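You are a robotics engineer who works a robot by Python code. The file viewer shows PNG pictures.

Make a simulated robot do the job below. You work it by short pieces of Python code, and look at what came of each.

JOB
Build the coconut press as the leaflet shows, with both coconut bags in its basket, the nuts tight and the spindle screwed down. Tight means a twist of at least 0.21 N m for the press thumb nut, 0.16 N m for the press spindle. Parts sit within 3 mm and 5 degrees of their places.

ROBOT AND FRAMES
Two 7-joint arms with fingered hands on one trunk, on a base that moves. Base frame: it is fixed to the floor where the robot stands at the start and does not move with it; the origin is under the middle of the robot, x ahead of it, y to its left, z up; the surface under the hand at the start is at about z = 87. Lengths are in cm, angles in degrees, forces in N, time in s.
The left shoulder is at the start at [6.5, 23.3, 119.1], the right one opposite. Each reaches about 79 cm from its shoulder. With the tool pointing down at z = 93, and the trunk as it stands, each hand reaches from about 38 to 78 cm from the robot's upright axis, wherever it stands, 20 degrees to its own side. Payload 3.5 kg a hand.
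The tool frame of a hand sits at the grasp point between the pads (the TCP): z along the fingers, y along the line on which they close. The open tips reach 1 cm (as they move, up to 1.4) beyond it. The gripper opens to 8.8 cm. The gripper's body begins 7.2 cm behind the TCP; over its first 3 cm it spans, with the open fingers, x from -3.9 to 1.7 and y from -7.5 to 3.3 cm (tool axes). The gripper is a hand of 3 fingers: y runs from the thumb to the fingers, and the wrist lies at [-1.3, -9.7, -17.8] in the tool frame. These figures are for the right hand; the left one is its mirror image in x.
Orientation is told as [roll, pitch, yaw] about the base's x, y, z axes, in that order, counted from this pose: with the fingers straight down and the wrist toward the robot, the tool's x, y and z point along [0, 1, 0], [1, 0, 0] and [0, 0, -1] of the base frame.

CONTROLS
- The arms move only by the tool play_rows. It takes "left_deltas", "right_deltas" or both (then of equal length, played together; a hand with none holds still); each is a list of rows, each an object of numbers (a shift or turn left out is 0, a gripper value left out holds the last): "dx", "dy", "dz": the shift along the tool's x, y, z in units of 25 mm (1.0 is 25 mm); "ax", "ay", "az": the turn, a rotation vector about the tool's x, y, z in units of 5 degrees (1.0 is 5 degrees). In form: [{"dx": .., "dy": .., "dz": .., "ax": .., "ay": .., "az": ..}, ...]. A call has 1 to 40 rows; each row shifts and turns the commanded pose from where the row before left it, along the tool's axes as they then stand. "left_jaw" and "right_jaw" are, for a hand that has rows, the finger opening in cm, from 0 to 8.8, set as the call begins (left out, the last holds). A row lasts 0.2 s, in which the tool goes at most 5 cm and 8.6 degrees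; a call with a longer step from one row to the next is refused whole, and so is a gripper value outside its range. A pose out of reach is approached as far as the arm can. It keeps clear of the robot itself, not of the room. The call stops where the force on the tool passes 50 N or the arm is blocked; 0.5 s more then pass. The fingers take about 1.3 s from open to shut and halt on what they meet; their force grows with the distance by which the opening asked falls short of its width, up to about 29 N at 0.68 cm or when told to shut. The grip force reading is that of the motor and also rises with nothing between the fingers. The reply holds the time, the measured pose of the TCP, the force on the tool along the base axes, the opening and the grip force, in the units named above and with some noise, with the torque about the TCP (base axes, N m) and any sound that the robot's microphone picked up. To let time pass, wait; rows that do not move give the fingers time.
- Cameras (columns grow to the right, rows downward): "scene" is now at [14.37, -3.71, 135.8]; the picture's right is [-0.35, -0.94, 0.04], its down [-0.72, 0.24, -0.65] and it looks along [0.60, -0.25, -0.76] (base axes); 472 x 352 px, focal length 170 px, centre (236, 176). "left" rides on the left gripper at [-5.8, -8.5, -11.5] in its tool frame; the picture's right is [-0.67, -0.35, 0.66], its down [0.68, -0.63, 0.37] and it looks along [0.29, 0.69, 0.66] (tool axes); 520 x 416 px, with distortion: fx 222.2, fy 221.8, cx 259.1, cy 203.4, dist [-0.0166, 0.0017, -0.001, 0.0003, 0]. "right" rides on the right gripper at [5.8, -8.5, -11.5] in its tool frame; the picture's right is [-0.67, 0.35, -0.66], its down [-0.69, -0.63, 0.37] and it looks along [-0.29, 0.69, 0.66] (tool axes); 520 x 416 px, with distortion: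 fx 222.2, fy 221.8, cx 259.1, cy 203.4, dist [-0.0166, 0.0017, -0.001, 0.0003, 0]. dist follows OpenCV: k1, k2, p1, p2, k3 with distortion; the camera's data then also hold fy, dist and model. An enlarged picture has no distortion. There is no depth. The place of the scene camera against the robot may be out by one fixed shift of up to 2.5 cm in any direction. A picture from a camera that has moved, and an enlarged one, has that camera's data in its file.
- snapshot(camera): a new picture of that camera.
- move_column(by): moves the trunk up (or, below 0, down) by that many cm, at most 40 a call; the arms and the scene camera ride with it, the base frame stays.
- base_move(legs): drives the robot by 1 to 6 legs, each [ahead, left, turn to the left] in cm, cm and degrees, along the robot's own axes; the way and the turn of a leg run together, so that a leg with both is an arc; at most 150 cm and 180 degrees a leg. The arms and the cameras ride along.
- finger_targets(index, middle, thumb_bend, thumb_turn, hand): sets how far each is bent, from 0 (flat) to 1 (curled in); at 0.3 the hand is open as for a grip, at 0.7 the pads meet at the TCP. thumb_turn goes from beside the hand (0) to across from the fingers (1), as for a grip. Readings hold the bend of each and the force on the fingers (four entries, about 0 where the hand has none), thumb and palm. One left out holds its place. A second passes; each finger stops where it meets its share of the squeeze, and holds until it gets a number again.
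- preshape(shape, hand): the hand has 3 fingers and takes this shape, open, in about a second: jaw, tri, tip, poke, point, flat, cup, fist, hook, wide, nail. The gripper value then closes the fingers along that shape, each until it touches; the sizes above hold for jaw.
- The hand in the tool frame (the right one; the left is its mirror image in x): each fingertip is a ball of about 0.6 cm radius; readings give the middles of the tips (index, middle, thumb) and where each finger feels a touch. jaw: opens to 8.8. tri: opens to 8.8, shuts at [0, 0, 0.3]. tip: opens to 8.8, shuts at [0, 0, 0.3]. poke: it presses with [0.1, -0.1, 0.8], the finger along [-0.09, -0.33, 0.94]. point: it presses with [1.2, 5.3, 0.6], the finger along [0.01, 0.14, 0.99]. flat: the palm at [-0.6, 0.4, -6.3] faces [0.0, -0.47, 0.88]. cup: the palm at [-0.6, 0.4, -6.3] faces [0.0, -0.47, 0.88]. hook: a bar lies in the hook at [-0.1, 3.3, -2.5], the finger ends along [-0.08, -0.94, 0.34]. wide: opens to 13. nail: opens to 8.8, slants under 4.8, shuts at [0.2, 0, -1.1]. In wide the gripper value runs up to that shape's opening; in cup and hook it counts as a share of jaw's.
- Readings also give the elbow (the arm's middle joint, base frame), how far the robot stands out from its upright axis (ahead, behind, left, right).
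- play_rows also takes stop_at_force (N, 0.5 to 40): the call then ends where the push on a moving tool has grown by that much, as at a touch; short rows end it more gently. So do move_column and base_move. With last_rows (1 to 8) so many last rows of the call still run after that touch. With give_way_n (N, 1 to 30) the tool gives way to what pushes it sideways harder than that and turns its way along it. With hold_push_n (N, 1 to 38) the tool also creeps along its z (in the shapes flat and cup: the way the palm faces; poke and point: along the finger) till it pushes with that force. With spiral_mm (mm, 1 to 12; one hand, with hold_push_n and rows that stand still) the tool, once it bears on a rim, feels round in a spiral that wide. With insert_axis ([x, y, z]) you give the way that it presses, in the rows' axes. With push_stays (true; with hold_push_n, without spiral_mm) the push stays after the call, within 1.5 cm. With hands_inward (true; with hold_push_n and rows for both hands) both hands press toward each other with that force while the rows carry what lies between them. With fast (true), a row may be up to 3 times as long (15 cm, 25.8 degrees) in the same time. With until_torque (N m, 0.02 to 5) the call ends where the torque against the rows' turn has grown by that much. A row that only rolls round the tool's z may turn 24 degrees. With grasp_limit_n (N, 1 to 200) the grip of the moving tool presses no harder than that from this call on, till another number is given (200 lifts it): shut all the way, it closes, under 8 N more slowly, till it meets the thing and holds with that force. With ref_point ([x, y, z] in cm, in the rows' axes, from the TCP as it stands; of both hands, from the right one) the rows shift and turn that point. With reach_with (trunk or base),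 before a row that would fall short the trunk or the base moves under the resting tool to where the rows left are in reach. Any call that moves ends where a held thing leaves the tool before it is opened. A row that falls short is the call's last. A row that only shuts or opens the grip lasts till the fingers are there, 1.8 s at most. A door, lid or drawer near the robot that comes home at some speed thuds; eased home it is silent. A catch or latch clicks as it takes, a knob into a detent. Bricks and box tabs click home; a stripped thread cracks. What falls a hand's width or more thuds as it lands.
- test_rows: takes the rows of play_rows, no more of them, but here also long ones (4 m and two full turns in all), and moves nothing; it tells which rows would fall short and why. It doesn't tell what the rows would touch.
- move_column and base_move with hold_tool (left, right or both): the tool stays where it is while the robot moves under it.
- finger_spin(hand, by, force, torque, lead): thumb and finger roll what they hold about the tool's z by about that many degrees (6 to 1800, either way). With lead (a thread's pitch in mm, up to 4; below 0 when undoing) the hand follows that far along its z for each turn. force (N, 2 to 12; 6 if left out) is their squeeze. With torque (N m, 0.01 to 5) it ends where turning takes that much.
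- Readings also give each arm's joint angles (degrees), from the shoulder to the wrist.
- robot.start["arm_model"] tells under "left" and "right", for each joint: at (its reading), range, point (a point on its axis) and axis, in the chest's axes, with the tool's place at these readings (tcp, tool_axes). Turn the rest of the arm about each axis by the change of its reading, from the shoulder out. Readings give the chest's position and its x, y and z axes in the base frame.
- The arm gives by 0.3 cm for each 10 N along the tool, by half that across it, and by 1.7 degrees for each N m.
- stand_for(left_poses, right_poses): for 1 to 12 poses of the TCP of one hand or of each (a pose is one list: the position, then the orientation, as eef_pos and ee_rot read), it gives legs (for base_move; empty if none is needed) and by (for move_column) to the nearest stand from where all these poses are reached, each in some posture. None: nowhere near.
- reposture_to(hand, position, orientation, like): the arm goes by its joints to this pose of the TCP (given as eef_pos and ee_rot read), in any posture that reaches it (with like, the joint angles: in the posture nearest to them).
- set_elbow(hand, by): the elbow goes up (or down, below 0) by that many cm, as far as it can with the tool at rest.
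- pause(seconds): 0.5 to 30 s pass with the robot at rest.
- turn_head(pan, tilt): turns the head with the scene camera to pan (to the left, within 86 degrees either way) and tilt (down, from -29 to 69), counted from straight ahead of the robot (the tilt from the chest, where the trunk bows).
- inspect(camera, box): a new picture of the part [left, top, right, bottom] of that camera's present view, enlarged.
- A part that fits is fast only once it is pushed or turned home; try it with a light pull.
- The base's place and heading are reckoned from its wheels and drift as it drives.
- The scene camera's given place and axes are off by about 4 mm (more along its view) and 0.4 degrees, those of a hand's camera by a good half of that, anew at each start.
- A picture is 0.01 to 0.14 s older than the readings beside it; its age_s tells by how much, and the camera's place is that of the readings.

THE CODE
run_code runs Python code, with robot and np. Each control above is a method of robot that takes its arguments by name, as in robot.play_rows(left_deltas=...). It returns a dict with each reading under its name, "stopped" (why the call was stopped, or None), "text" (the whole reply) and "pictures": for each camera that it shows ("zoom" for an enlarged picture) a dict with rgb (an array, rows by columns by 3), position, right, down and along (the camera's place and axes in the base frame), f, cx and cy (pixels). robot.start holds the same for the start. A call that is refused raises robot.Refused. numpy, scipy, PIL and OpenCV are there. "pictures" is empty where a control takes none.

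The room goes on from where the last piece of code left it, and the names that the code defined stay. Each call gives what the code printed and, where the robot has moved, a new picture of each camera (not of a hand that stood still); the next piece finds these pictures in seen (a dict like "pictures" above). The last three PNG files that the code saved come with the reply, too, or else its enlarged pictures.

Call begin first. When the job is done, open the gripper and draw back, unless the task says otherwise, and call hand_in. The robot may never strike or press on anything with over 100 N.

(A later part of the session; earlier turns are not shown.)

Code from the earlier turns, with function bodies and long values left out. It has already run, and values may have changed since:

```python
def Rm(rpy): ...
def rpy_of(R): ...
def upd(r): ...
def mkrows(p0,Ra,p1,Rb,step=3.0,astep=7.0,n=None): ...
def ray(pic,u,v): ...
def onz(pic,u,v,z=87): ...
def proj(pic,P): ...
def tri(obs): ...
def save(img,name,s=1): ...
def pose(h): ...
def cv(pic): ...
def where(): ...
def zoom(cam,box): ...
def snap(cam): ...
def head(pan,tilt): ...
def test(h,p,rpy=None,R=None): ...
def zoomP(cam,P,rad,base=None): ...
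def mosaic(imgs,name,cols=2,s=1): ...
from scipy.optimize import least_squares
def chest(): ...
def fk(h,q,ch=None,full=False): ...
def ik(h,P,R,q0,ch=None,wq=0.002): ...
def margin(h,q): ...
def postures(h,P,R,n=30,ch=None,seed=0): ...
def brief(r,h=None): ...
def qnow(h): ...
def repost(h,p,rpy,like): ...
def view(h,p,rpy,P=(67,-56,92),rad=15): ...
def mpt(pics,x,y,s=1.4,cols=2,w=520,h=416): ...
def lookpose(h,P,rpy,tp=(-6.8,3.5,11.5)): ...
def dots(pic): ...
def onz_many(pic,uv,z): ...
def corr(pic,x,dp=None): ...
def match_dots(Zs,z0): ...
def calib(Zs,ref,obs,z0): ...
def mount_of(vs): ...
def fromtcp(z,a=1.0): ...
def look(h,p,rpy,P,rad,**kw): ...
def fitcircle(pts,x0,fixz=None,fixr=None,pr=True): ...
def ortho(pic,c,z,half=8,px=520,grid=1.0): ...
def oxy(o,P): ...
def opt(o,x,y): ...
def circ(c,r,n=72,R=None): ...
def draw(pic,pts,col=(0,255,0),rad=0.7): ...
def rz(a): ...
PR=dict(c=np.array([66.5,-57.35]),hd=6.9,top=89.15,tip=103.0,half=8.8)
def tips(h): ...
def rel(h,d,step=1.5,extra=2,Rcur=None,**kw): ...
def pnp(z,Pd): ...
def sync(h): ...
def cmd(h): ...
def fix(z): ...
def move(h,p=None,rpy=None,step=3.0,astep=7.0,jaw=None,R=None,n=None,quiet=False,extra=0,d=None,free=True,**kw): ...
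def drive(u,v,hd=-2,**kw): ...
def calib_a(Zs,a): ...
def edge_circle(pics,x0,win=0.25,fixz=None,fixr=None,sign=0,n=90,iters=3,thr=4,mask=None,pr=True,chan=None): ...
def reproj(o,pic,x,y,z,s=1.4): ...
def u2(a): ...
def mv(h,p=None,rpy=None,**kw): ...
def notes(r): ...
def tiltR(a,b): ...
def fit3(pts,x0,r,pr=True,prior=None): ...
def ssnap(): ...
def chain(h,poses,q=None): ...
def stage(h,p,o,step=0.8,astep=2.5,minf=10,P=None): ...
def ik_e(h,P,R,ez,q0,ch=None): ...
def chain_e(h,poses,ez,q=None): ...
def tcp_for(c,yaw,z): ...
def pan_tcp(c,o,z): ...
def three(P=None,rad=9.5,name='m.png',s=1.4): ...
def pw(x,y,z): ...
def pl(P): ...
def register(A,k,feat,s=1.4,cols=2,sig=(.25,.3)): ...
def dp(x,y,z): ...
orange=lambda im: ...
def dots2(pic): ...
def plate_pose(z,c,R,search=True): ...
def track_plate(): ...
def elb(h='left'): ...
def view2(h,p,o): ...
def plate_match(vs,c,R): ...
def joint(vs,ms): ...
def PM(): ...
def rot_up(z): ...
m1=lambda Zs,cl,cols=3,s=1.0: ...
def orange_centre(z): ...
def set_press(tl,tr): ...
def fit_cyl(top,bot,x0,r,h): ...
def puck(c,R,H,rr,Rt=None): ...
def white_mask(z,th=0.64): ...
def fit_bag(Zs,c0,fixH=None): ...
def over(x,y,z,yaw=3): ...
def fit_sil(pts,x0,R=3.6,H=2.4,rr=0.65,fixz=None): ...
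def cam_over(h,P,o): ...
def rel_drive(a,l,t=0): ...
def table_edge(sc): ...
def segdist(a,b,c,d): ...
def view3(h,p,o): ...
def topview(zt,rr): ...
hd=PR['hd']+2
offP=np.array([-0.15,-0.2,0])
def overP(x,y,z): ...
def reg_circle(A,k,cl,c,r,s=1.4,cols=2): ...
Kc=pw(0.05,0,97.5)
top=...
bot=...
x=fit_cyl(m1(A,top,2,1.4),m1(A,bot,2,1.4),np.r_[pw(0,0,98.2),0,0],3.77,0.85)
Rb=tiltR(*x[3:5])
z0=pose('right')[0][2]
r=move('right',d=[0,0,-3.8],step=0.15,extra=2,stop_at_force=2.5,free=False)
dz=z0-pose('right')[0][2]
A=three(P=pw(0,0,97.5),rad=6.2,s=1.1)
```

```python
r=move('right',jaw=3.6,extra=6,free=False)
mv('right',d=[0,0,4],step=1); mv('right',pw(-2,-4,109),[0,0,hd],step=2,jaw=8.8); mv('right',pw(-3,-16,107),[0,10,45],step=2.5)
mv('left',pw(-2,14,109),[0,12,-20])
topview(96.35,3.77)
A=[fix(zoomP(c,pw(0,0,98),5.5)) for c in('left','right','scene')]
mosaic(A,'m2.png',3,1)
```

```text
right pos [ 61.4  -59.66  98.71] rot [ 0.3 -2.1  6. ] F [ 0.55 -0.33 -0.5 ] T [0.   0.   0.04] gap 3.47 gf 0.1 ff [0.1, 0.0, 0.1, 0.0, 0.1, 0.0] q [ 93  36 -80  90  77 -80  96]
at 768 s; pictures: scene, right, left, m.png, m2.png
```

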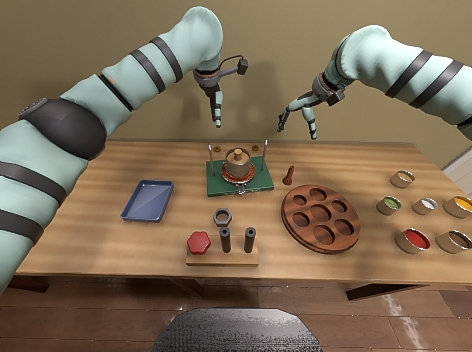

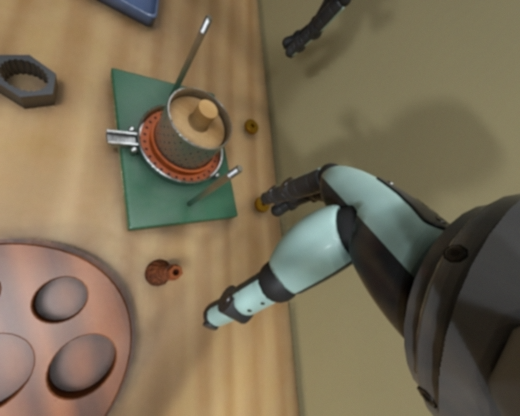

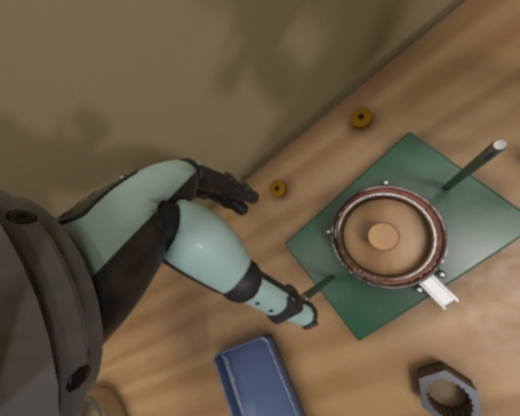

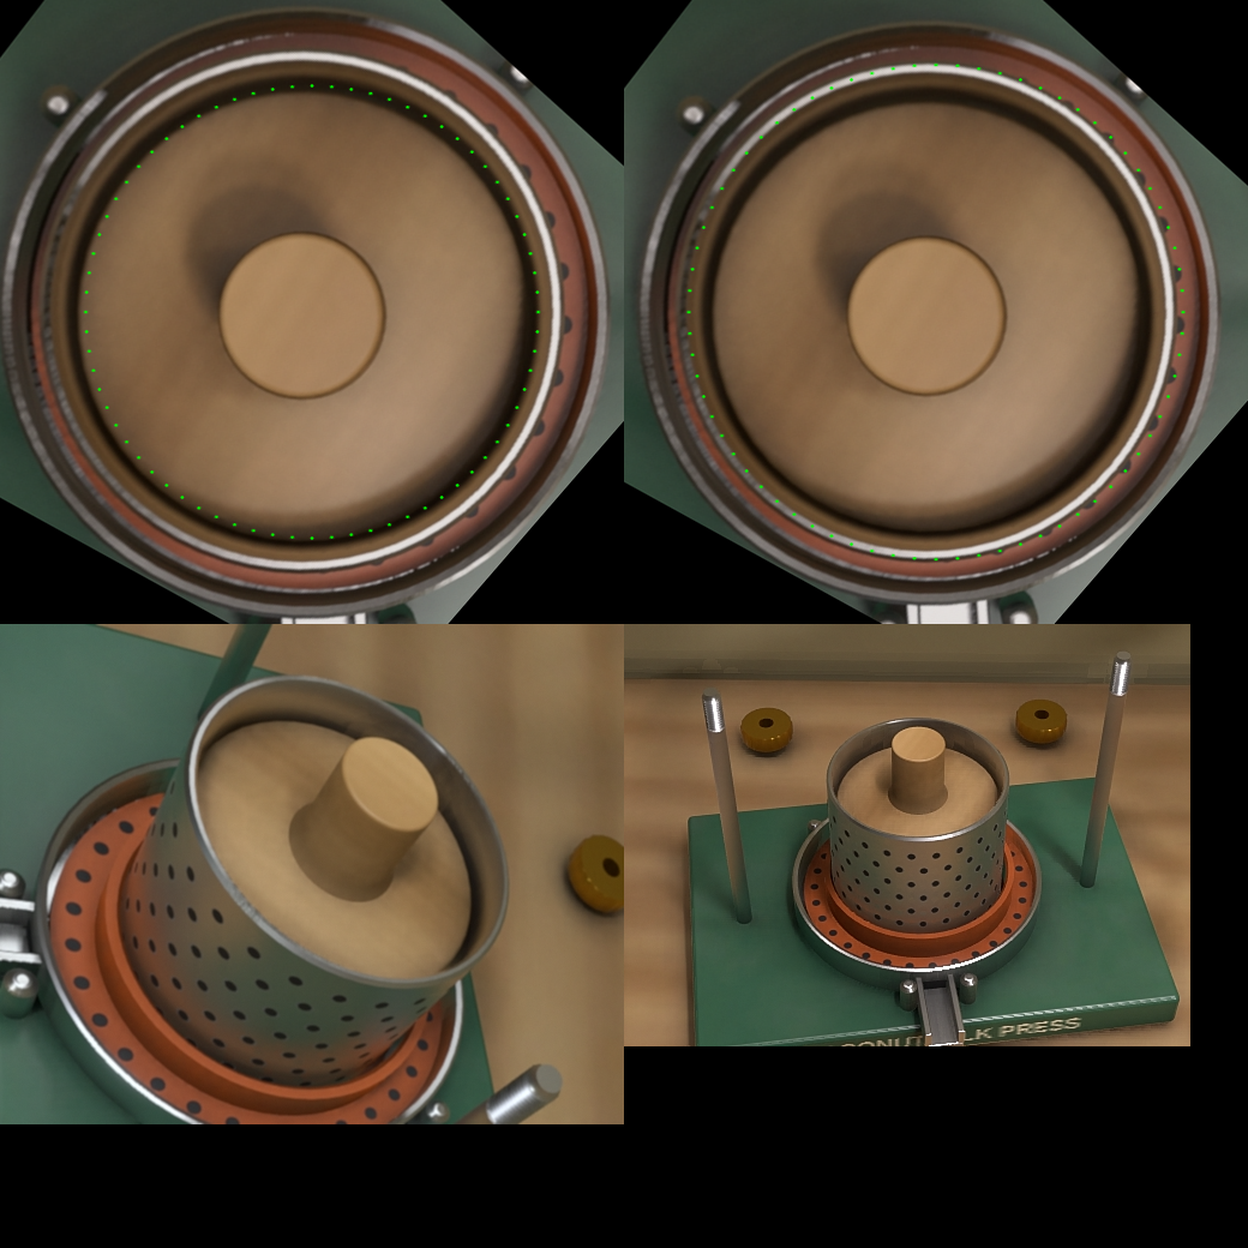

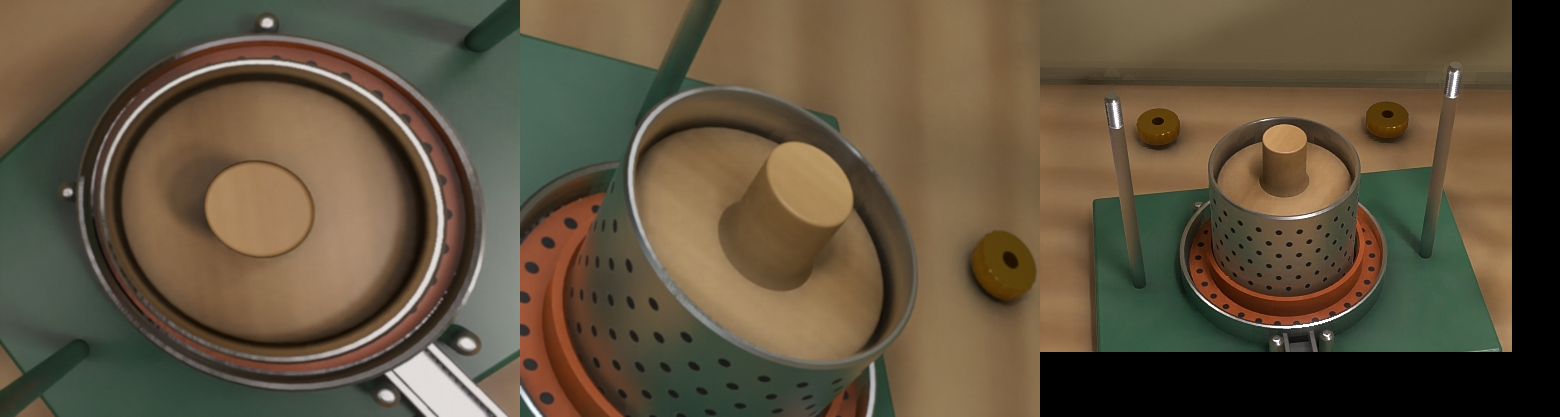

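```python
mv('left',pw(-4,20,108),[0,8,-40])
sc=ssnap(); SL=[onz(sc,225.5,231,100),onz(sc,251,231,100)]; SP=onz(sc,199,240,95); print(SL,SP)
for yaw in (20,45,70,90):
    print('yaw',yaw); chain_e('right',[([*SL[1][:2],99],[0,0,yaw]),([*SL[1][:2],110],[0,0,yaw]),([*SL[0][:2],99],[0,0,yaw]),([*SL[0][:2],110],[0,0,yaw])],120)
```

```text
[array([ 34.73, -55.66, 100.  ]), array([ 34.38, -61.12, 100.  ])] [ 35.11 -49.19  95.  ]
yaw 20
[ 34.38 -61.12  99.  ] [ 0  0 20] [  74.   37.  -64.  144.   95. -130.  134.] 1.17 0 elb [ 36. -91. 111.] wr [ 27. -65. 117.]
[ 34.38 -61.12 110.  ] [ 0  0 20] [  86.   39.  -45.  144.  126. -142.  144.] 0.15 0 elb [ 37. -90. 119.] wr [ 26. -66. 128.]
[ 34.73 -55.66  99.  ] [ 0  0 20] [  94.   33.  -80.  139.   87. -113.  140.] 0.0 5 elb [ 39. -86. 120.] wr [ 26. -60. 117.]
[ 34.73 -55.66 110.  ] [ 0  0 20] [  92.   29.  -52.  136.  121. -141.  147.] 0.0 8 elb [ 39. -85. 120.] wr [ 26. -60. 128.]
yaw 45
[ 34.38 -61.12  99.  ] [ 0  0 45] [ 71.  49. -61. 144.  83. -95.  87.] 0.86 0 elb [ 33. -97. 113.] wr [ 30. -68. 117.]
[ 34.38 -61.12 110.  ] [ 0  0 45] [  84.   51.  -46.  144.  109. -104.   93.] 0.0 0 elb [ 35. -96. 120.] wr [ 28. -69. 128.]
[ 34.73 -55.66  99.  ] [ 0  0 45] [ 91.  42. -79. 140.  75. -85. 100.] 0.0 4 elb [ 37. -91. 120.] wr [ 29. -63. 117.]
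[ 34.73 -55.66 110.  ] [ 0  0 45] [  89.   39.  -51.  137.  106. -109.  100.] 0.0 7 elb [ 38. -90. 120.] wr [ 29. -63. 128.]
yaw 70
[ 34.38 -61.12  99.  ] [ 0  0 70] [ 84.  60. -75. 141.  83. -60.  49.] 0.0 3 elb [ 32. -99. 120.] wr [ 32. -71. 117.]
[ 34.38 -61.12 110.  ] [ 0  0 70] [ 82.  56. -46. 138. 114. -84.  52.] 0.0 6 elb [ 33. -98. 120.] wr [ 32. -71. 128.]
[ 34.73 -55.66  99.  ] [ 0  0 70] [ 89.  48. -78. 135.  81. -63.  58.] 0.0 9 elb [ 36. -94. 120.] wr [ 33. -65. 117.]
[ 34.73 -55.66 110.  ] [ 0  0 70] [ 87.  45. -51. 133. 109. -87.  59.] 0.0 11 elb [ 36. -93. 120.] wr [ 33. -65. 128.]
yaw 90
[ 34.38 -61.12  99.  ] [ 0  0 90] [ 84.  60. -75. 134. 103. -55.  13.] 0.0 10 elb [ 32. -99. 120.] wr [ 36. -71. 117.]
[ 34.38 -61.12 110.  ] [ 0  0 90] [ 82.  56. -48. 131. 126. -80.  23.] 0.0 13 elb [ 33. -98. 120.] wr [ 36. -71. 128.]
[ 34.73 -55.66  99.  ] [ 0  0 90] [ 89.  48. -77. 129.  98. -55.  22.] 0.0 15 elb [ 36. -94. 120.] wr [ 36. -65. 117.]
[ 34.73 -55.66 110.  ] [ 0  0 90] [ 87.  45. -52. 126. 120. -80.  29.] 0.0 18 elb [ 36. -93. 120.] wr [ 36. -65. 128.]
at 773 s; pictures: scene, left
```

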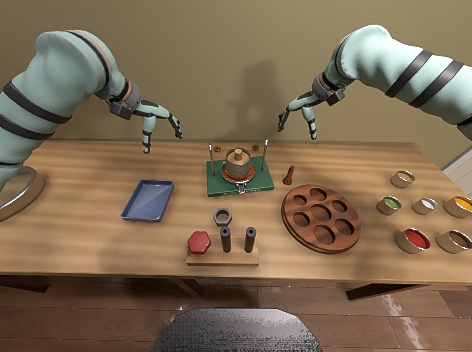

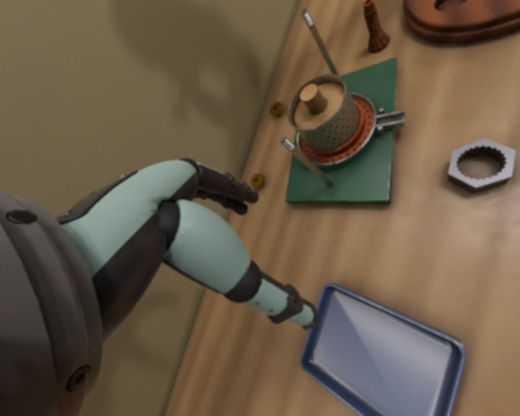

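```python
mv('right',[46,-76,110],[0,3,60]); mv('right',[38,-72,107],[0,3,68],extra=2); elb('right')
mv('left',[46,-38,110],[0,3,-60]); mv('left',[39,-42,107],[0,3,-70],extra=2); elb()
Ps=(SL[0]+SL[1])/2
A=[fix(zoomP(c,Ps-[0,-2,4],9)) for c in('left','right')]+[fix(zoomP(c,Ps,4.2)) for c in('left','right')]
mosaic(A,'m.png',2,1.4)
```

```text
elbow [  23.08 -106.44  122.74] [ 75.  80. -51. 136. 122. -72.  22.]
elbow [ 29.44  -9.3  111.54] [  47.   65.  -15.  138.  124. -102.   40.]
at 784 s; pictures: scene, right, left, m.png
```

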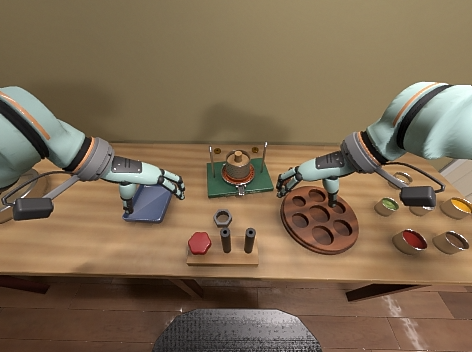

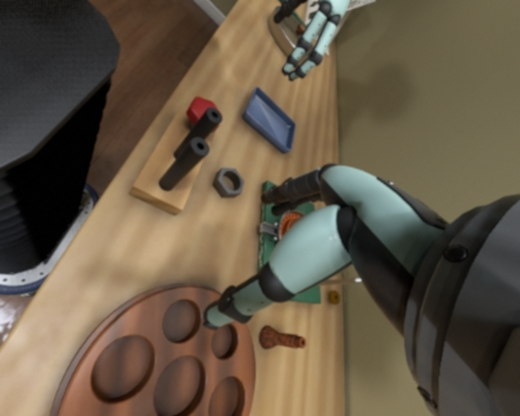

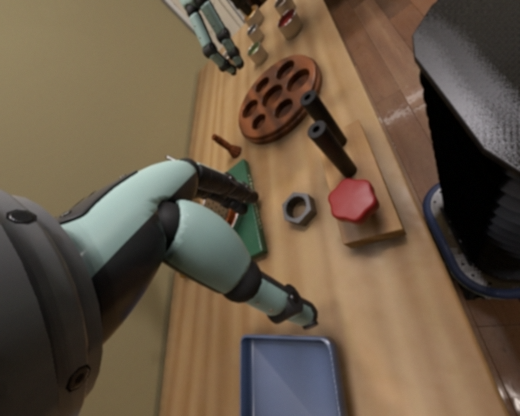

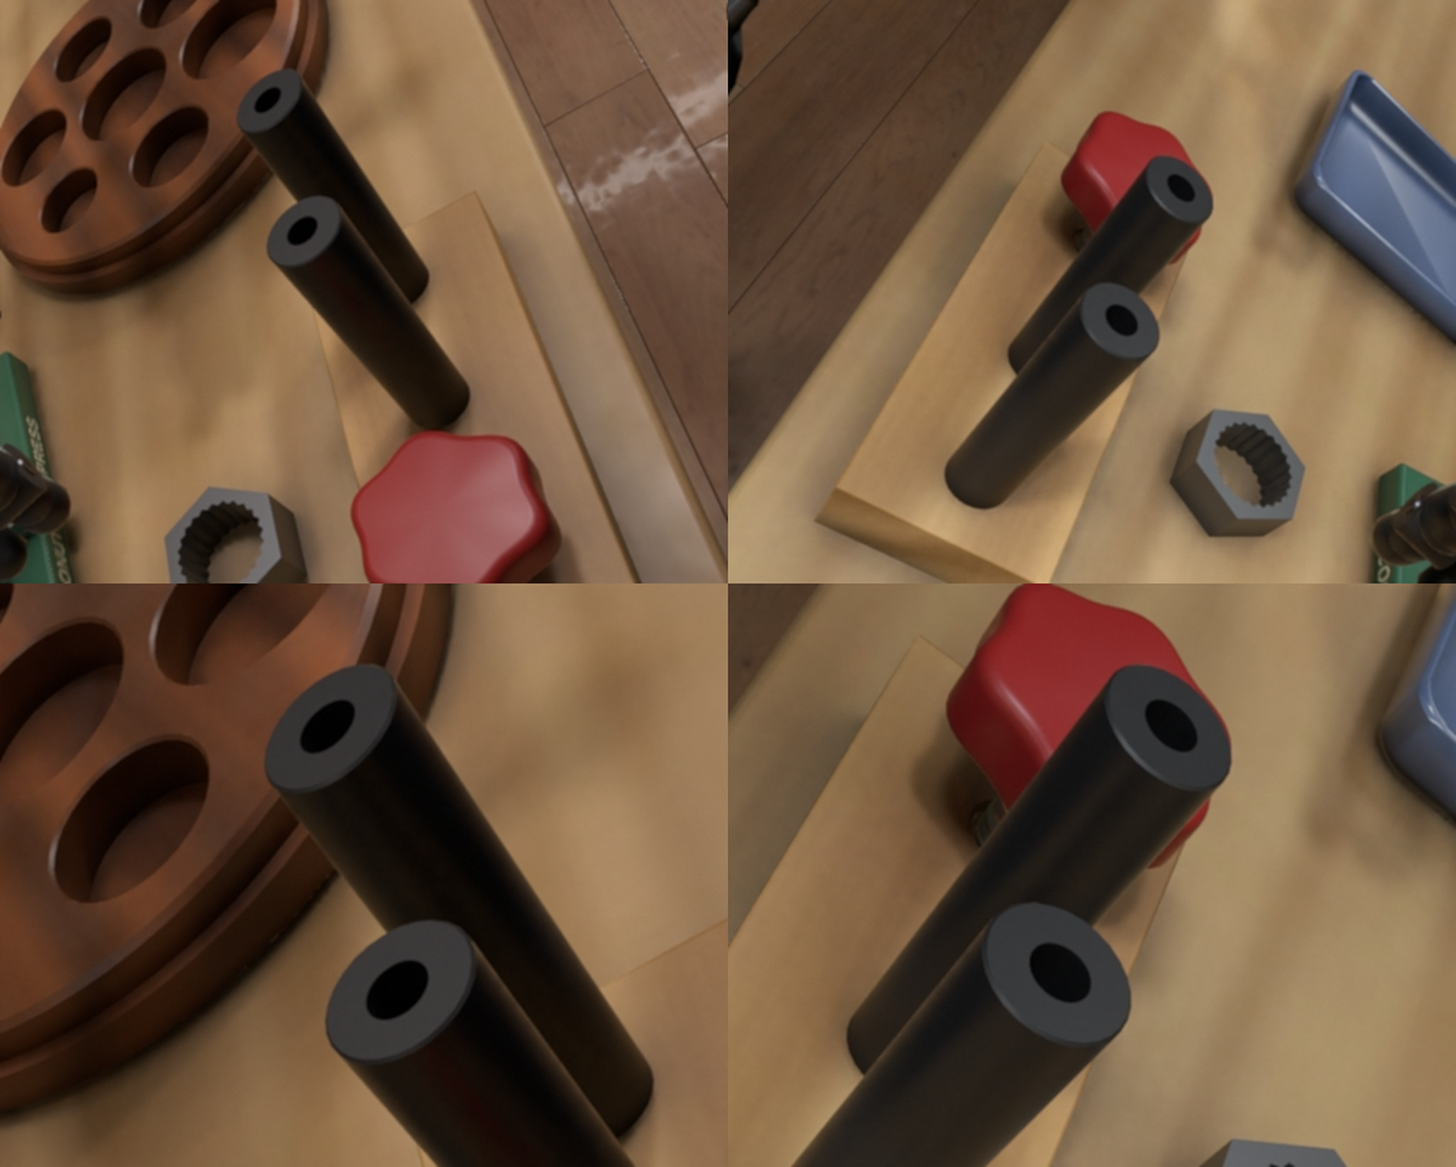

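```python
SLl,e=tri([mpt(A,397,990),mpt(A,1171,725)]); print(SLl,e)
SLr,e=tri([mpt(A,327,726),mpt(A,1060,972)]); print(SLr,e)
gray=lambda im:im.mean(2)*4
for c in (SLl,SLr):
    edge_circle(A[2:],[*c,0.48],win=0.15,sign=1,chan=gray,thr=2,fixz=c[2])
print(fitcircle(m1(A,[(326,1020),(360,950),(430,920),(470,945),(455,1020),(375,1060),(1104,700),(1140,665),(1200,690),(1231,750),(1200,790),(1140,765)],2,1.4),[*SLl,1.15],fixz=SLl[2]))
print('foot L',fitcircle(m1(A,[(470,398),(460,420),(435,429),(1008,352),(1015,372)],2,1.4),[*SLl[:2],89.5,1.15],fixr=1.17))
print('foot R',fitcircle(m1(A,[(429,278),(424,295),(945,470),(955,497),(985,509),(1005,498)],2,1.4),[*SLr[:2],89.5,1.15],fixr=1.17))
print('knob',onz(*mpt(A,445,510),95),onz(*mpt(A,1140,175),95))
```

```text
[ 34.66 -55.32 100.56] [0.01, 0.01]
[ 34.24 -60.81 100.55] [0.01, 0.01]
edge circle [ 34.66 -55.32 100.56   0.45] n 180 med 0.016
edge circle [ 34.24 -60.81 100.55   0.44] n 180 med 0.013
circle [ 34.65 -55.33 100.56   1.09] rms 0.043
[ 34.65 -55.33 100.56   1.09]
circle [ 34.68 -55.32  90.19   1.17] rms 0.036
foot L [ 34.68 -55.32  90.19   1.17]
circle [ 34.24 -60.74  90.15   1.17] rms 0.058
foot R [ 34.24 -60.74  90.15   1.17]
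knob [ 34.95 -48.79  95.  ] [ 34.75 -49.43  95.  ]
at 784 s; pictures: none, as the robot has not moved
```

```python
oG=[0,0,-60]
Tg=SLl-Rm(oG)@np.array([0.15,-0.2,0])
chain_e('left',[([*Tg[:2],105],oG),([*Tg[:2],99.6],oG),([*Tg[:2],112],oG),(pw(-8,9,115),[0,0,-30]),(pw(0,8.8,114),[0,0,-10]),(pw(0,8.8,99.6),[0,0,-10])],116)
mv('right',[38,-76,107],[0,3,68])
r=upd(robot.set_elbow(hand='left',by=5)); elb()
mv('left',[*Tg[:2],106],oG,jaw=3.8,step=2); mv('left',[*Tg[:2],102.5],oG,step=1.2,extra=1)
r=move('left',[*Tg[:2],99.6],oG,step=0.4,extra=1,stop_at_force=2); elb()
A=[fix(zoomP(c,SLl-[0,0,2],6)) for c in('left','right')]; mosaic(A,'m.png',2,1.2)
```

```text
[ 34.63 -55.57 105.  ] [  0   0 -60] [ 76.  49. -52. 144.  95. -96.  81.] 0.0 0 elb [ 39. -20. 116.] wr [ 31. -47. 123.]
[ 34.63 -55.57  99.6 ] [  0   0 -60] [ 75.  51. -66. 144.  79. -85.  79.] 0.08 0 elb [ 38. -19. 115.] wr [ 31. -47. 117.]
[ 34.63 -55.57 112.  ] [  0   0 -60] [  77.   42.  -35.  140.  117. -116.   88.] 0.0 4 elb [ 40. -23. 116.] wr [ 31. -47. 130.]
[ 52.86 -51.75 115.  ] [  0   0 -30] [  77.   42.  -32.  111.  107. -125.   87.] 0.0 33 elb [ 40. -23. 116.] wr [ 45. -46. 133.]
[ 60.86 -51.38 114.  ] [  0   0 -10] [  80.   35.  -34.   94.   94. -128.   94.] 0.0 36 elb [ 41. -27. 116.] wr [ 52. -48. 132.]
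[ 60.86 -51.38  99.6 ] [  0   0 -10] [ 79.  45. -64.  99.  78. -91.  92.] 0.0 45 elb [ 40. -22. 116.] wr [ 52. -48. 117.]
elbow [ 28.75  -7.54 115.9 ] [ 54.  75. -23. 138. 124. -89.  35.]
left pos [ 34.71 -55.63  99.51] rot [  0.1   0.  -60. ] F [-0.34  0.62 -0.4 ] T [ 0.02 -0.02  0.03] gap 3.8 gf 0.1 ff [0.1, 0.1, 0.1, 0.0, 0.0, 0.1] q [  47   27  -36  144   97 -131   80]
elbow [ 33.64 -25.4   98.18] [  47.   27.  -36.  144.   97. -131.   80.]
at 794 s; pictures: scene, right, left, m.png
```

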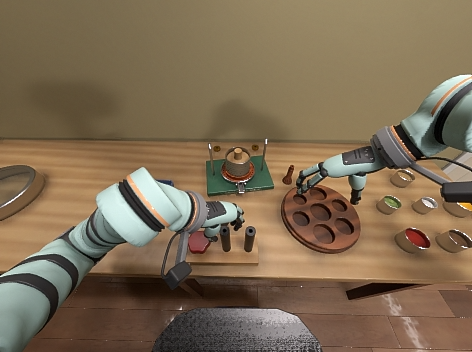

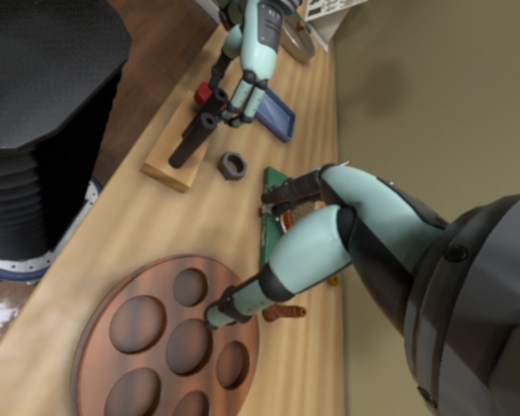

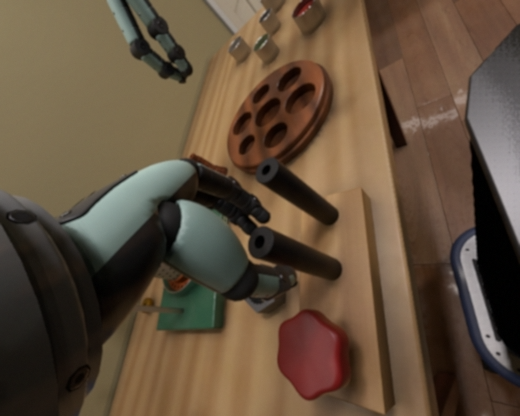

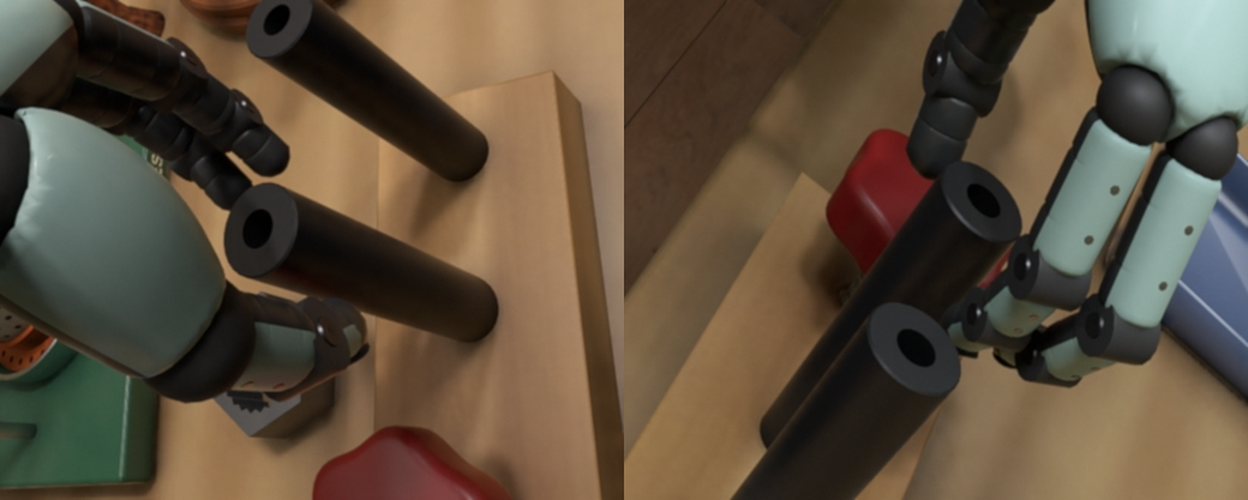

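```python
r=upd(robot.set_elbow(hand='left',by=8)); elb(); brief(r,'left')
r=move('left',jaw=0,extra=10,free=False,grasp_limit_n=12); print(r.get('left_touch'),r['left_mean force'])
r=move('left',d=[0,0,2.0],step=0.25,extra=3,stop_at_force=5); print(r.get('left_touch'),r.get('left_mean force')); elb()
A=[fix(zoomP(c,SLl-[0,0,4],8)) for c in('left','right')]; mosaic(A,'m.png',2,1.2)
```

```text
elbow [ 33.64 -25.4   98.18] [  47.   27.  -36.  144.   97. -131.   80.]
left pos [ 34.71 -55.64  99.48] rot [  0.1   0.  -60. ] F [-0.21  0.56  0.3 ] T [-0.    0.01  0.02] gap 3.8 gf 0.0 ff [0.0, 0.0, 0.0, 0.1, 0.1, 0.1] q [  47   27  -36  144   97 -131   80]
  > left hand out of reach, approached as far as the arm can: row 1
left pos [ 34.71 -55.64  99.48] rot [  0.   0. -60.] F [-0.39  0.18 -0.4 ] T [-0.01  0.02  0.04] gap 1.36 gf 8.4 ff [6.3, 2.0, 0.1, 0.0, 8.3, 0.0] q [  47   27  -36  144   97 -131   80]
[[-0.52, 0.78, 0.41], [0.68, 0.6, 0.4], [0.02, -1.24, 0.29]] [-0.11, 0.05, -0.05]
left pos [ 34.75 -55.51 101.68] rot [  0.1   0.  -60. ] F [ 0.87  0.54 -0.8 ] T [0.01 0.   0.02] gap 1.43 gf 8.7 ff [7.3, 1.7, 0.0, 0.0, 8.1, 0.0] q [  50   25  -33  144  105 -138   86]
[[-0.41, 0.87, 0.33], [0.57, 0.7, 0.31], [-0.06, -1.28, 0.34]] [-0.11, 0.14, -0.37]
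elbow [ 34.69 -26.47  99.26] [  50.   25.  -33.  144.  105. -138.   86.]
at 801 s; pictures: scene, left, m.png
```

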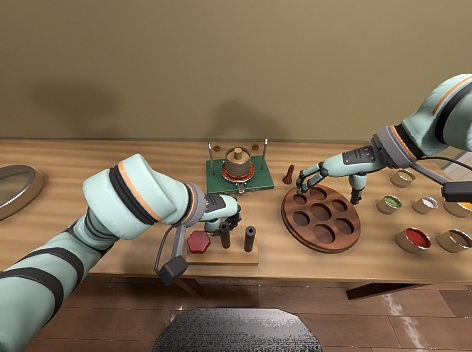

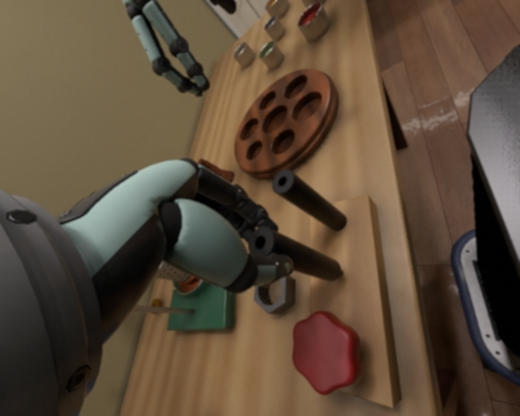

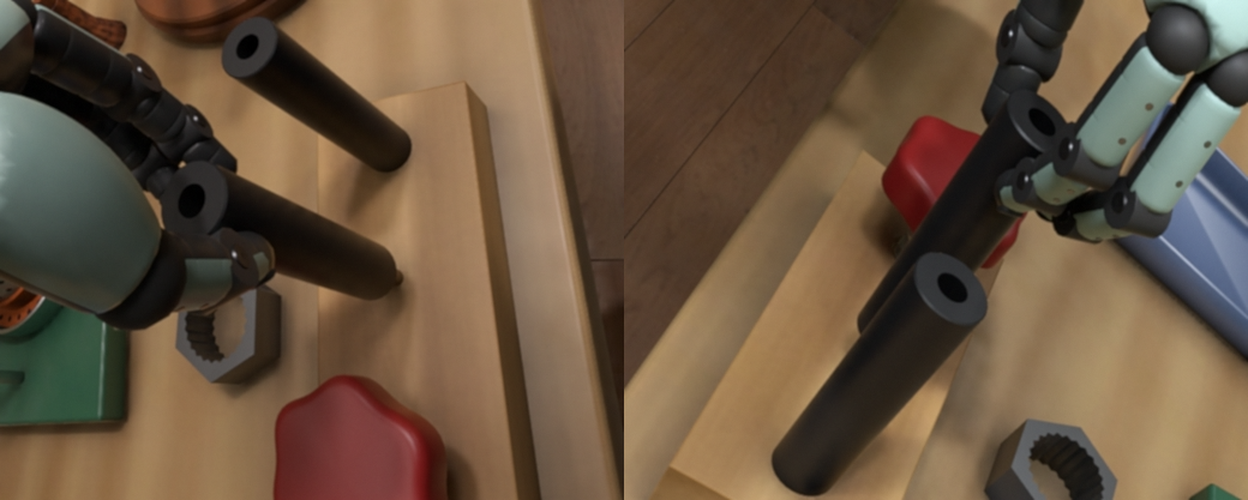

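```python
import inspect as _i
print(pose('left'), cmd('left'))
print(pose('right'))
```

```text
(array([ 34.75, -55.51, 101.68]), array([[ 0.87,  0.5 ,  0.  ],
       [ 0.5 , -0.87,  0.  ],
       [ 0.  ,  0.  , -1.  ]])) (array([ 34.68, -55.56, 101.61]), array([[ 0.87,  0.5 ,  0.  ],
       [ 0.5 , -0.87,  0.  ],
       [ 0.  ,  0.  , -1.  ]]))
(array([ 37.97, -76.07, 106.98]), array([[-0.93,  0.37, -0.02],
       [ 0.37,  0.93, -0.05],
       [ 0.  , -0.05, -1.  ]]))
at 801 s; pictures: none, as the robot has not moved
```

```python
r=move('left',d=[0,0,3.0],step=0.8,stop_at_force=6,extra=2)
print(elb('left'), qnow('left'))
A=three(np.array([34.7,-55.6,95.]),10)
```

```text
left pos [ 34.73 -55.75 104.62] rot [  0.1   0.  -60. ] F [ 0.39 -0.18 -0.4 ] T [ 0.01  0.01 -0.01] gap 1.43 gf 8.1 ff [7.2, 1.5, 0.0, 0.0, 7.8, 0.0] q [  58   28  -32  144  112 -137   92]
elbow [ 37.38 -26.37 102.91] [  58.   28.  -32.  144.  112. -137.   92.]
None [  58.2   27.8  -32.1  143.5  111.8 -136.9   91.5]
at 803 s; pictures: scene, left, m.png
```

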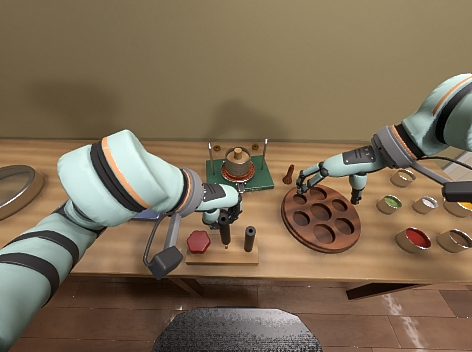

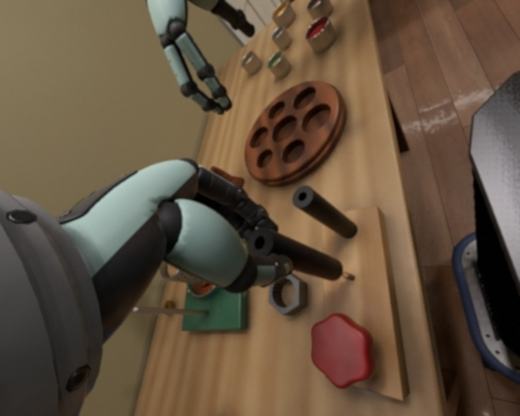

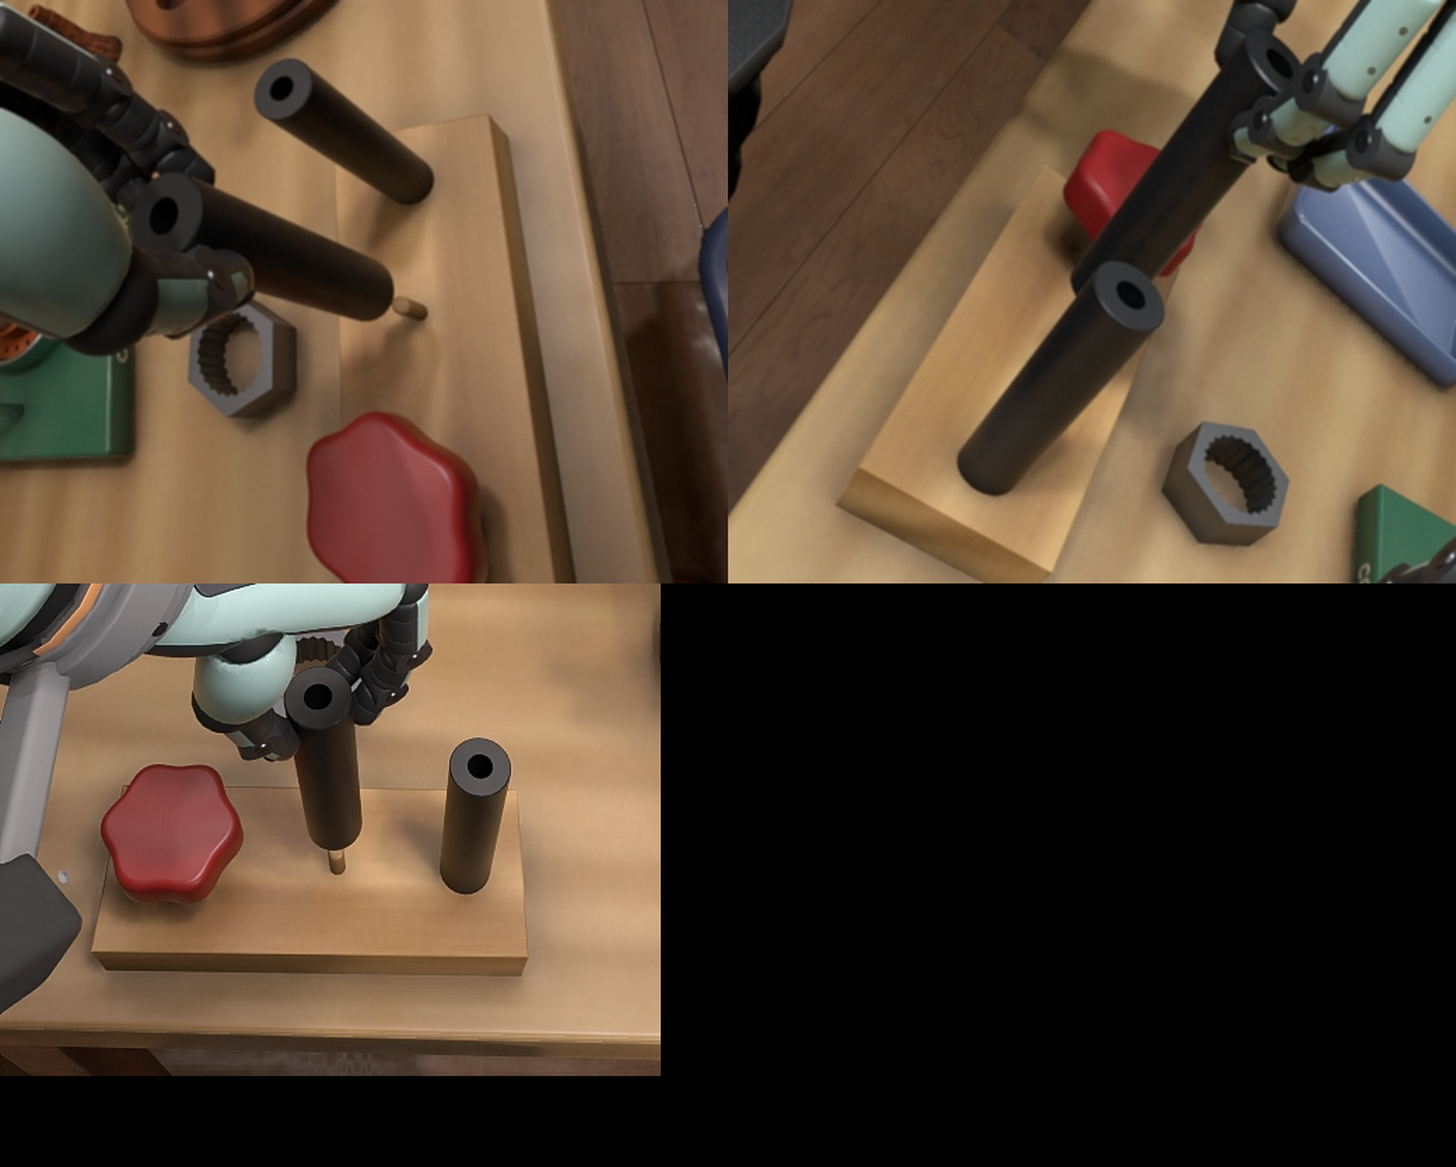

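```python
chain('left',[([37,-55,107],[0,0,-60]),([42,-53.5,110],[0,0,-52]),([48,-52.5,113],[0,0,-42]),(pw(-8,9,115),[0,0,-35]),(pw(0,8.83,115),[0,0,-25]),(pw(0,8.83,107),[0,0,-25]),(pw(0,8.83,99.4),[0,0,-25])])
print(robot.start['arm_model']['left'])
```

```text
[ 37 -55 107] [0, 0, -60] [  61.   29.  -27.  139.  116. -136.   88.] 0.0 5 elb [ 38. -26. 105.] wr [ 33. -46. 125.]
[ 42.  -53.5 110. ] [0, 0, -52] [  65.   33.  -24.  131.  118. -137.   88.] 0.0 13 elb [ 39. -25. 108.] wr [ 37. -45. 128.]
[ 48.  -52.5 113. ] [0, 0, -42] [  70.   34.  -22.  120.  116. -138.   89.] 0.0 24 elb [ 40. -25. 110.] wr [ 42. -45. 131.]
[ 52.86 -51.75 115.  ] [0, 0, -35] [  74.   33.  -21.  110.  112. -140.   87.] 0.0 24 elb [ 41. -26. 112.] wr [ 46. -45. 133.]
[ 60.86 -51.35 115.  ] [0, 0, -25] [  77.   28.  -20.   92.   96. -134.   77.] 0.0 30 elb [ 42. -29. 113.] wr [ 53. -46. 133.]
[ 60.86 -51.35 107.  ] [0, 0, -25] [  66.   26.  -22.   97.   84. -125.   70.] 0.0 39 elb [ 40. -28. 107.] wr [ 53. -46. 125.]
[ 60.86 -51.35  99.4 ] [0, 0, -25] [  56.   25.  -25.   98.   72. -113.   62.] 0.0 46 elb [ 37. -27. 102.] wr [ 53. -46. 117.]
{'at': [101.76, 40.31, -66.67, 110.23, 105.9, -117.37, 128.74], 'range': [[-66.0, 170.0], [-23.0, 147.0], [-147.0, 147.0], [2.0, 144.0], [-164.0, 164.0], [-164.0, 164.0], [-172.0, 172.0]], 'point': [[3.72, 17.45, 0.07], [5.67, 23.48, 2.36], [13.8, 26.37, 5.04], [33.55, 30.4, 11.85], [35.74, 21.22, 13.57], [34.65, 1.87, 15.09], [38.44, 1.86, 11.11]], 'axis': [[0.0005, -0.9557, -0.2943], [-0.2059, -0.2881, 0.9352], [-0.8998, -0.32, -0.2967], [0.3415, -0.093, -0.9353], [0.0562, 0.9953, -0.0784], [-0.8343, 0.5413, -0.1047], [-0.6898, 0.0009, 0.724]], 'slides': [False, False, False, False, False, False, False], 'tcp': [46.32, 0.58, -1.45], 'tool_axes': [[-0.0005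, 1.0, -0.0017], [0.9934, 0.0007, 0.1152], [0.1152, -0.0017, -0.9933]]}
at 803 s; pictures: none, as the robot has not moved
```

```python
mv('left',[37,-55,107.5],[0,0,-60],step=1.5)
mv('left',[42,-53.5,110.5],[0,0,-52],step=1.5,astep=4)
mv('left',[48,-52.5,113],[0,0,-42],step=1.5,astep=4)
mv('left',pw(-8,9,115),[0,0,-35],step=1.5,astep=4)
r=move('left',pw(-3,8.83,115),[0,0,-25],step=1.5,astep=4,extra=2)
elb('left')
chain('right',[([45,-78,108],[0,5,62]),(pw(-4,-19,110),[0,10,55]),(pw(-4,-12,110),[0,10,55]),(pw(-2,-10,110),[0,0,70])])
A=three(pw(-2,8.8,106),9)
```

```text
left pos [ 57.74 -51.51 114.9 ] rot [  0.2   0.4 -25.2] F [ 0.05  0.44 -0.8 ] T [-0.02  0.    0.04] gap 1.45 gf 8.4 ff [7.5, 2.0, 0.0, 0.0, 8.4, 0.1] q [  76   31  -22  100  103 -140   87]
elbow [ 41.4  -27.84 112.34] [  76.   31.  -22.  100.  103. -140.   87.]
[ 45 -78 108] [0, 5, 62] [ 75.  81. -51. 119. 129. -78.  12.] 0.0 25 elb [  23. -107.  122.] wr [ 42. -86. 127.]
[ 58.85 -79.4  110.  ] [0, 10, 55] [ 88.  61. -59.  81. 130. -93.   9.] 0.01 34 elb [ 32. -99. 122.] wr [ 56. -85. 129.]
[ 58.35 -72.41 110.  ] [0, 10, 55] [ 92.  54. -62.  84. 126. -90.  17.] 0.0 38 elb [ 34. -96. 123.] wr [ 56. -78. 129.]
[ 60.21 -70.28 110.  ] [0, 0, 70] [ 86.  50. -53.  76. 131. -88.  -4.] 0.0 33 elb [ 35. -95. 120.] wr [ 58. -80. 128.]
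at 809 s; pictures: scene, left, m.png
```

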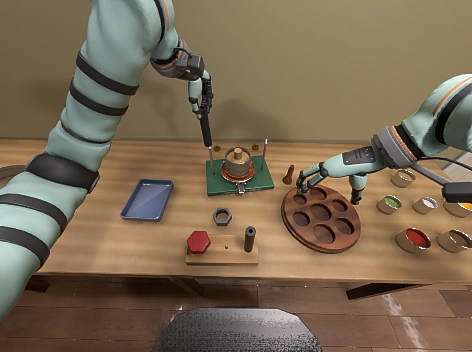

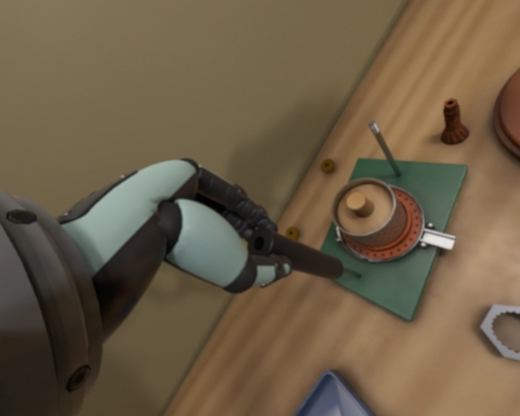

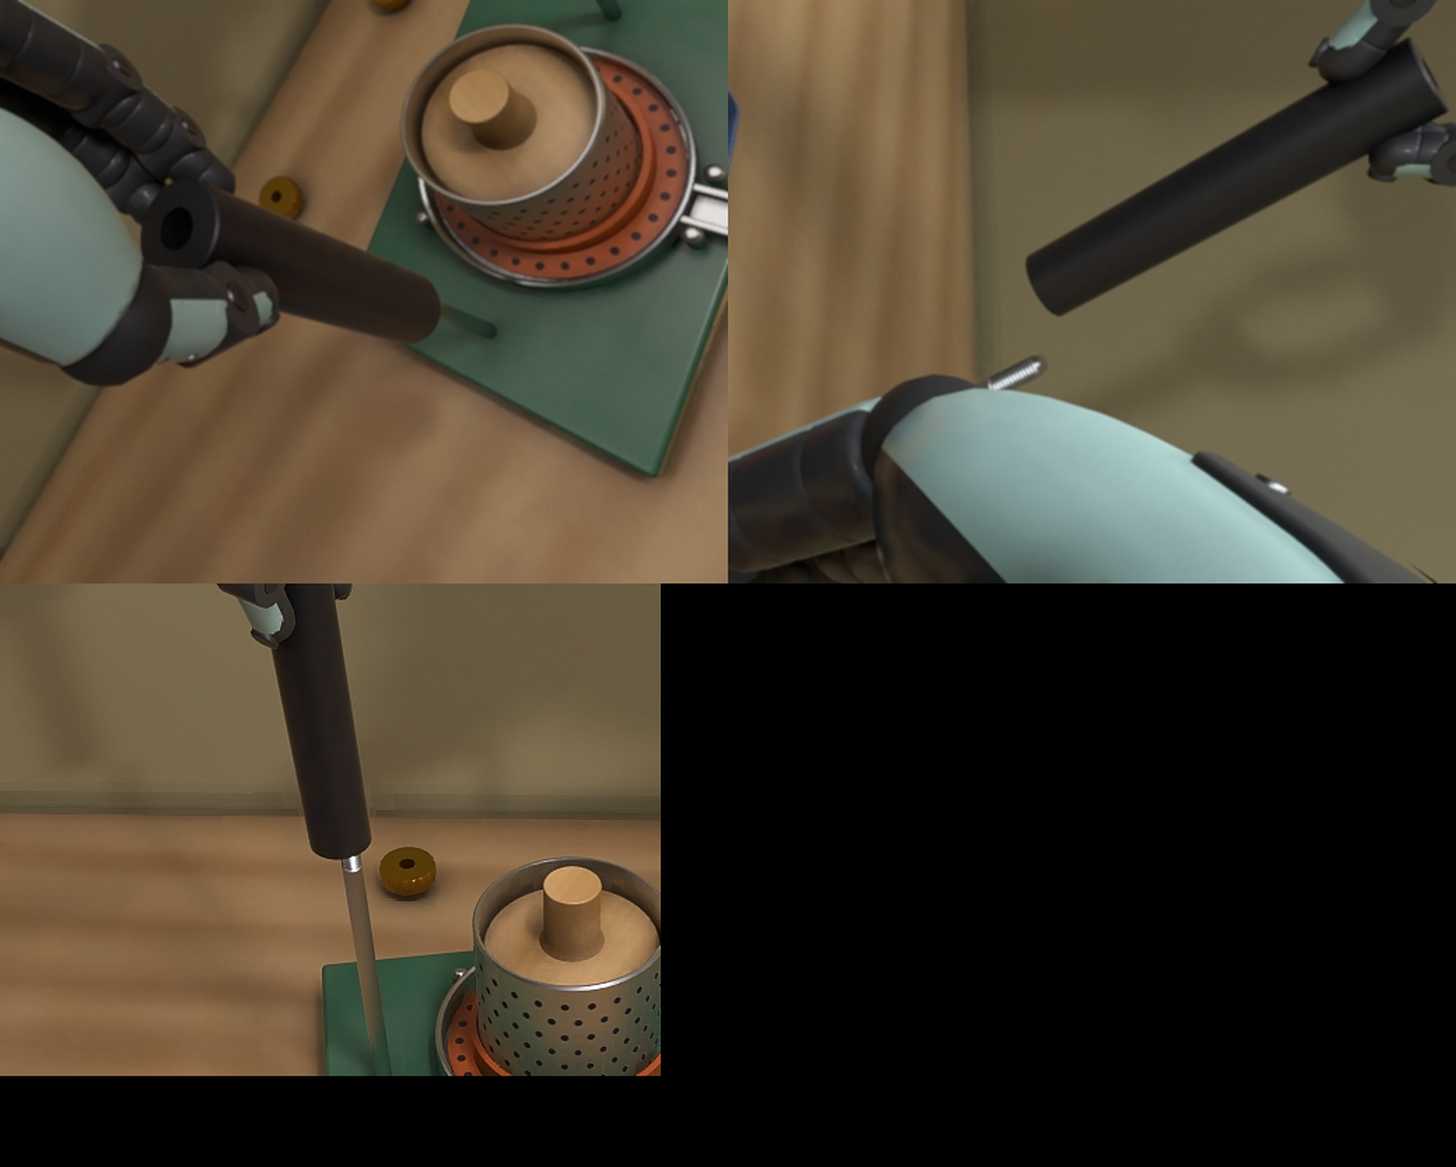

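```python
chain('right',[([46,-78,108],[0,2,70]),(pw(-4,-17,107),[0,0,75]),(pw(3,-16,106),[0,0,78])])
mv('right',[46,-78,108],[0,2,70]); mv('right',pw(-4,-17,107),[0,0,75]); r=move('right',pw(3,-16,106),[0,0,78],extra=2)
elb('right')
r=move('left',pw(0,8.83,114.6),[0,0,-25],step=1.0,extra=2)
A=[fix(zoomP('right',pw(0,8.8,109),9)),fix(zoomP('scene',pw(0,8.8,109),9))]
mosaic(A,'m.png',2,1.6)
print(pl(A[0]['position']),pl(A[1]['position']))
```

```text
[ 46 -78 108] [0, 2, 70] [ 72.  79. -49. 115. 134. -78.  -0.] 0.0 29 elb [  24. -106.  121.] wr [ 44. -87. 126.]
[ 58.71 -77.4  107.  ] [0, 0, 75] [ 79.  58. -52.  78. 137. -90. -17.] 0.01 27 elb [ 32. -99. 119.] wr [ 57. -87. 125.]
[ 65.62 -75.9  106.  ] [0, 0, 78] [ 87.  41. -53.  47. 139. -99. -29.] 0.01 25 elb [ 37. -91. 119.] wr [ 65. -86. 124.]
right pos [ 65.62 -75.86 105.9 ] rot [-0.1 -0.3 77.9] F [ 0.06  0.13 -0.4 ] T [0.   0.   0.03] gap 8.23 gf 0.0 ff [0.1, 0.0, 0.0, 0.0, 0.1, 0.0] q [ 86  42 -52  49 138 -99 -28]
elbow [ 36.45 -92.23 118.6 ] [ 86.  42. -52.  49. 138. -99. -28.]
left pos [ 61.04 -51.31 114.59] rot [  0.   -0.3 -24.8] F [-0.71 -0.37 -0.6 ] T [-0.02  0.02 -0.01] gap 1.43 gf 8.4 ff [7.5, 1.5, 0.0, 0.0, 8.0, 0.0] q [  76   27  -18   94   96 -137   78]
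[ -5.42 -22.64 117.65] [-41.58   6.29 134.87]
at 816 s; pictures: scene, right, left, m.png
```

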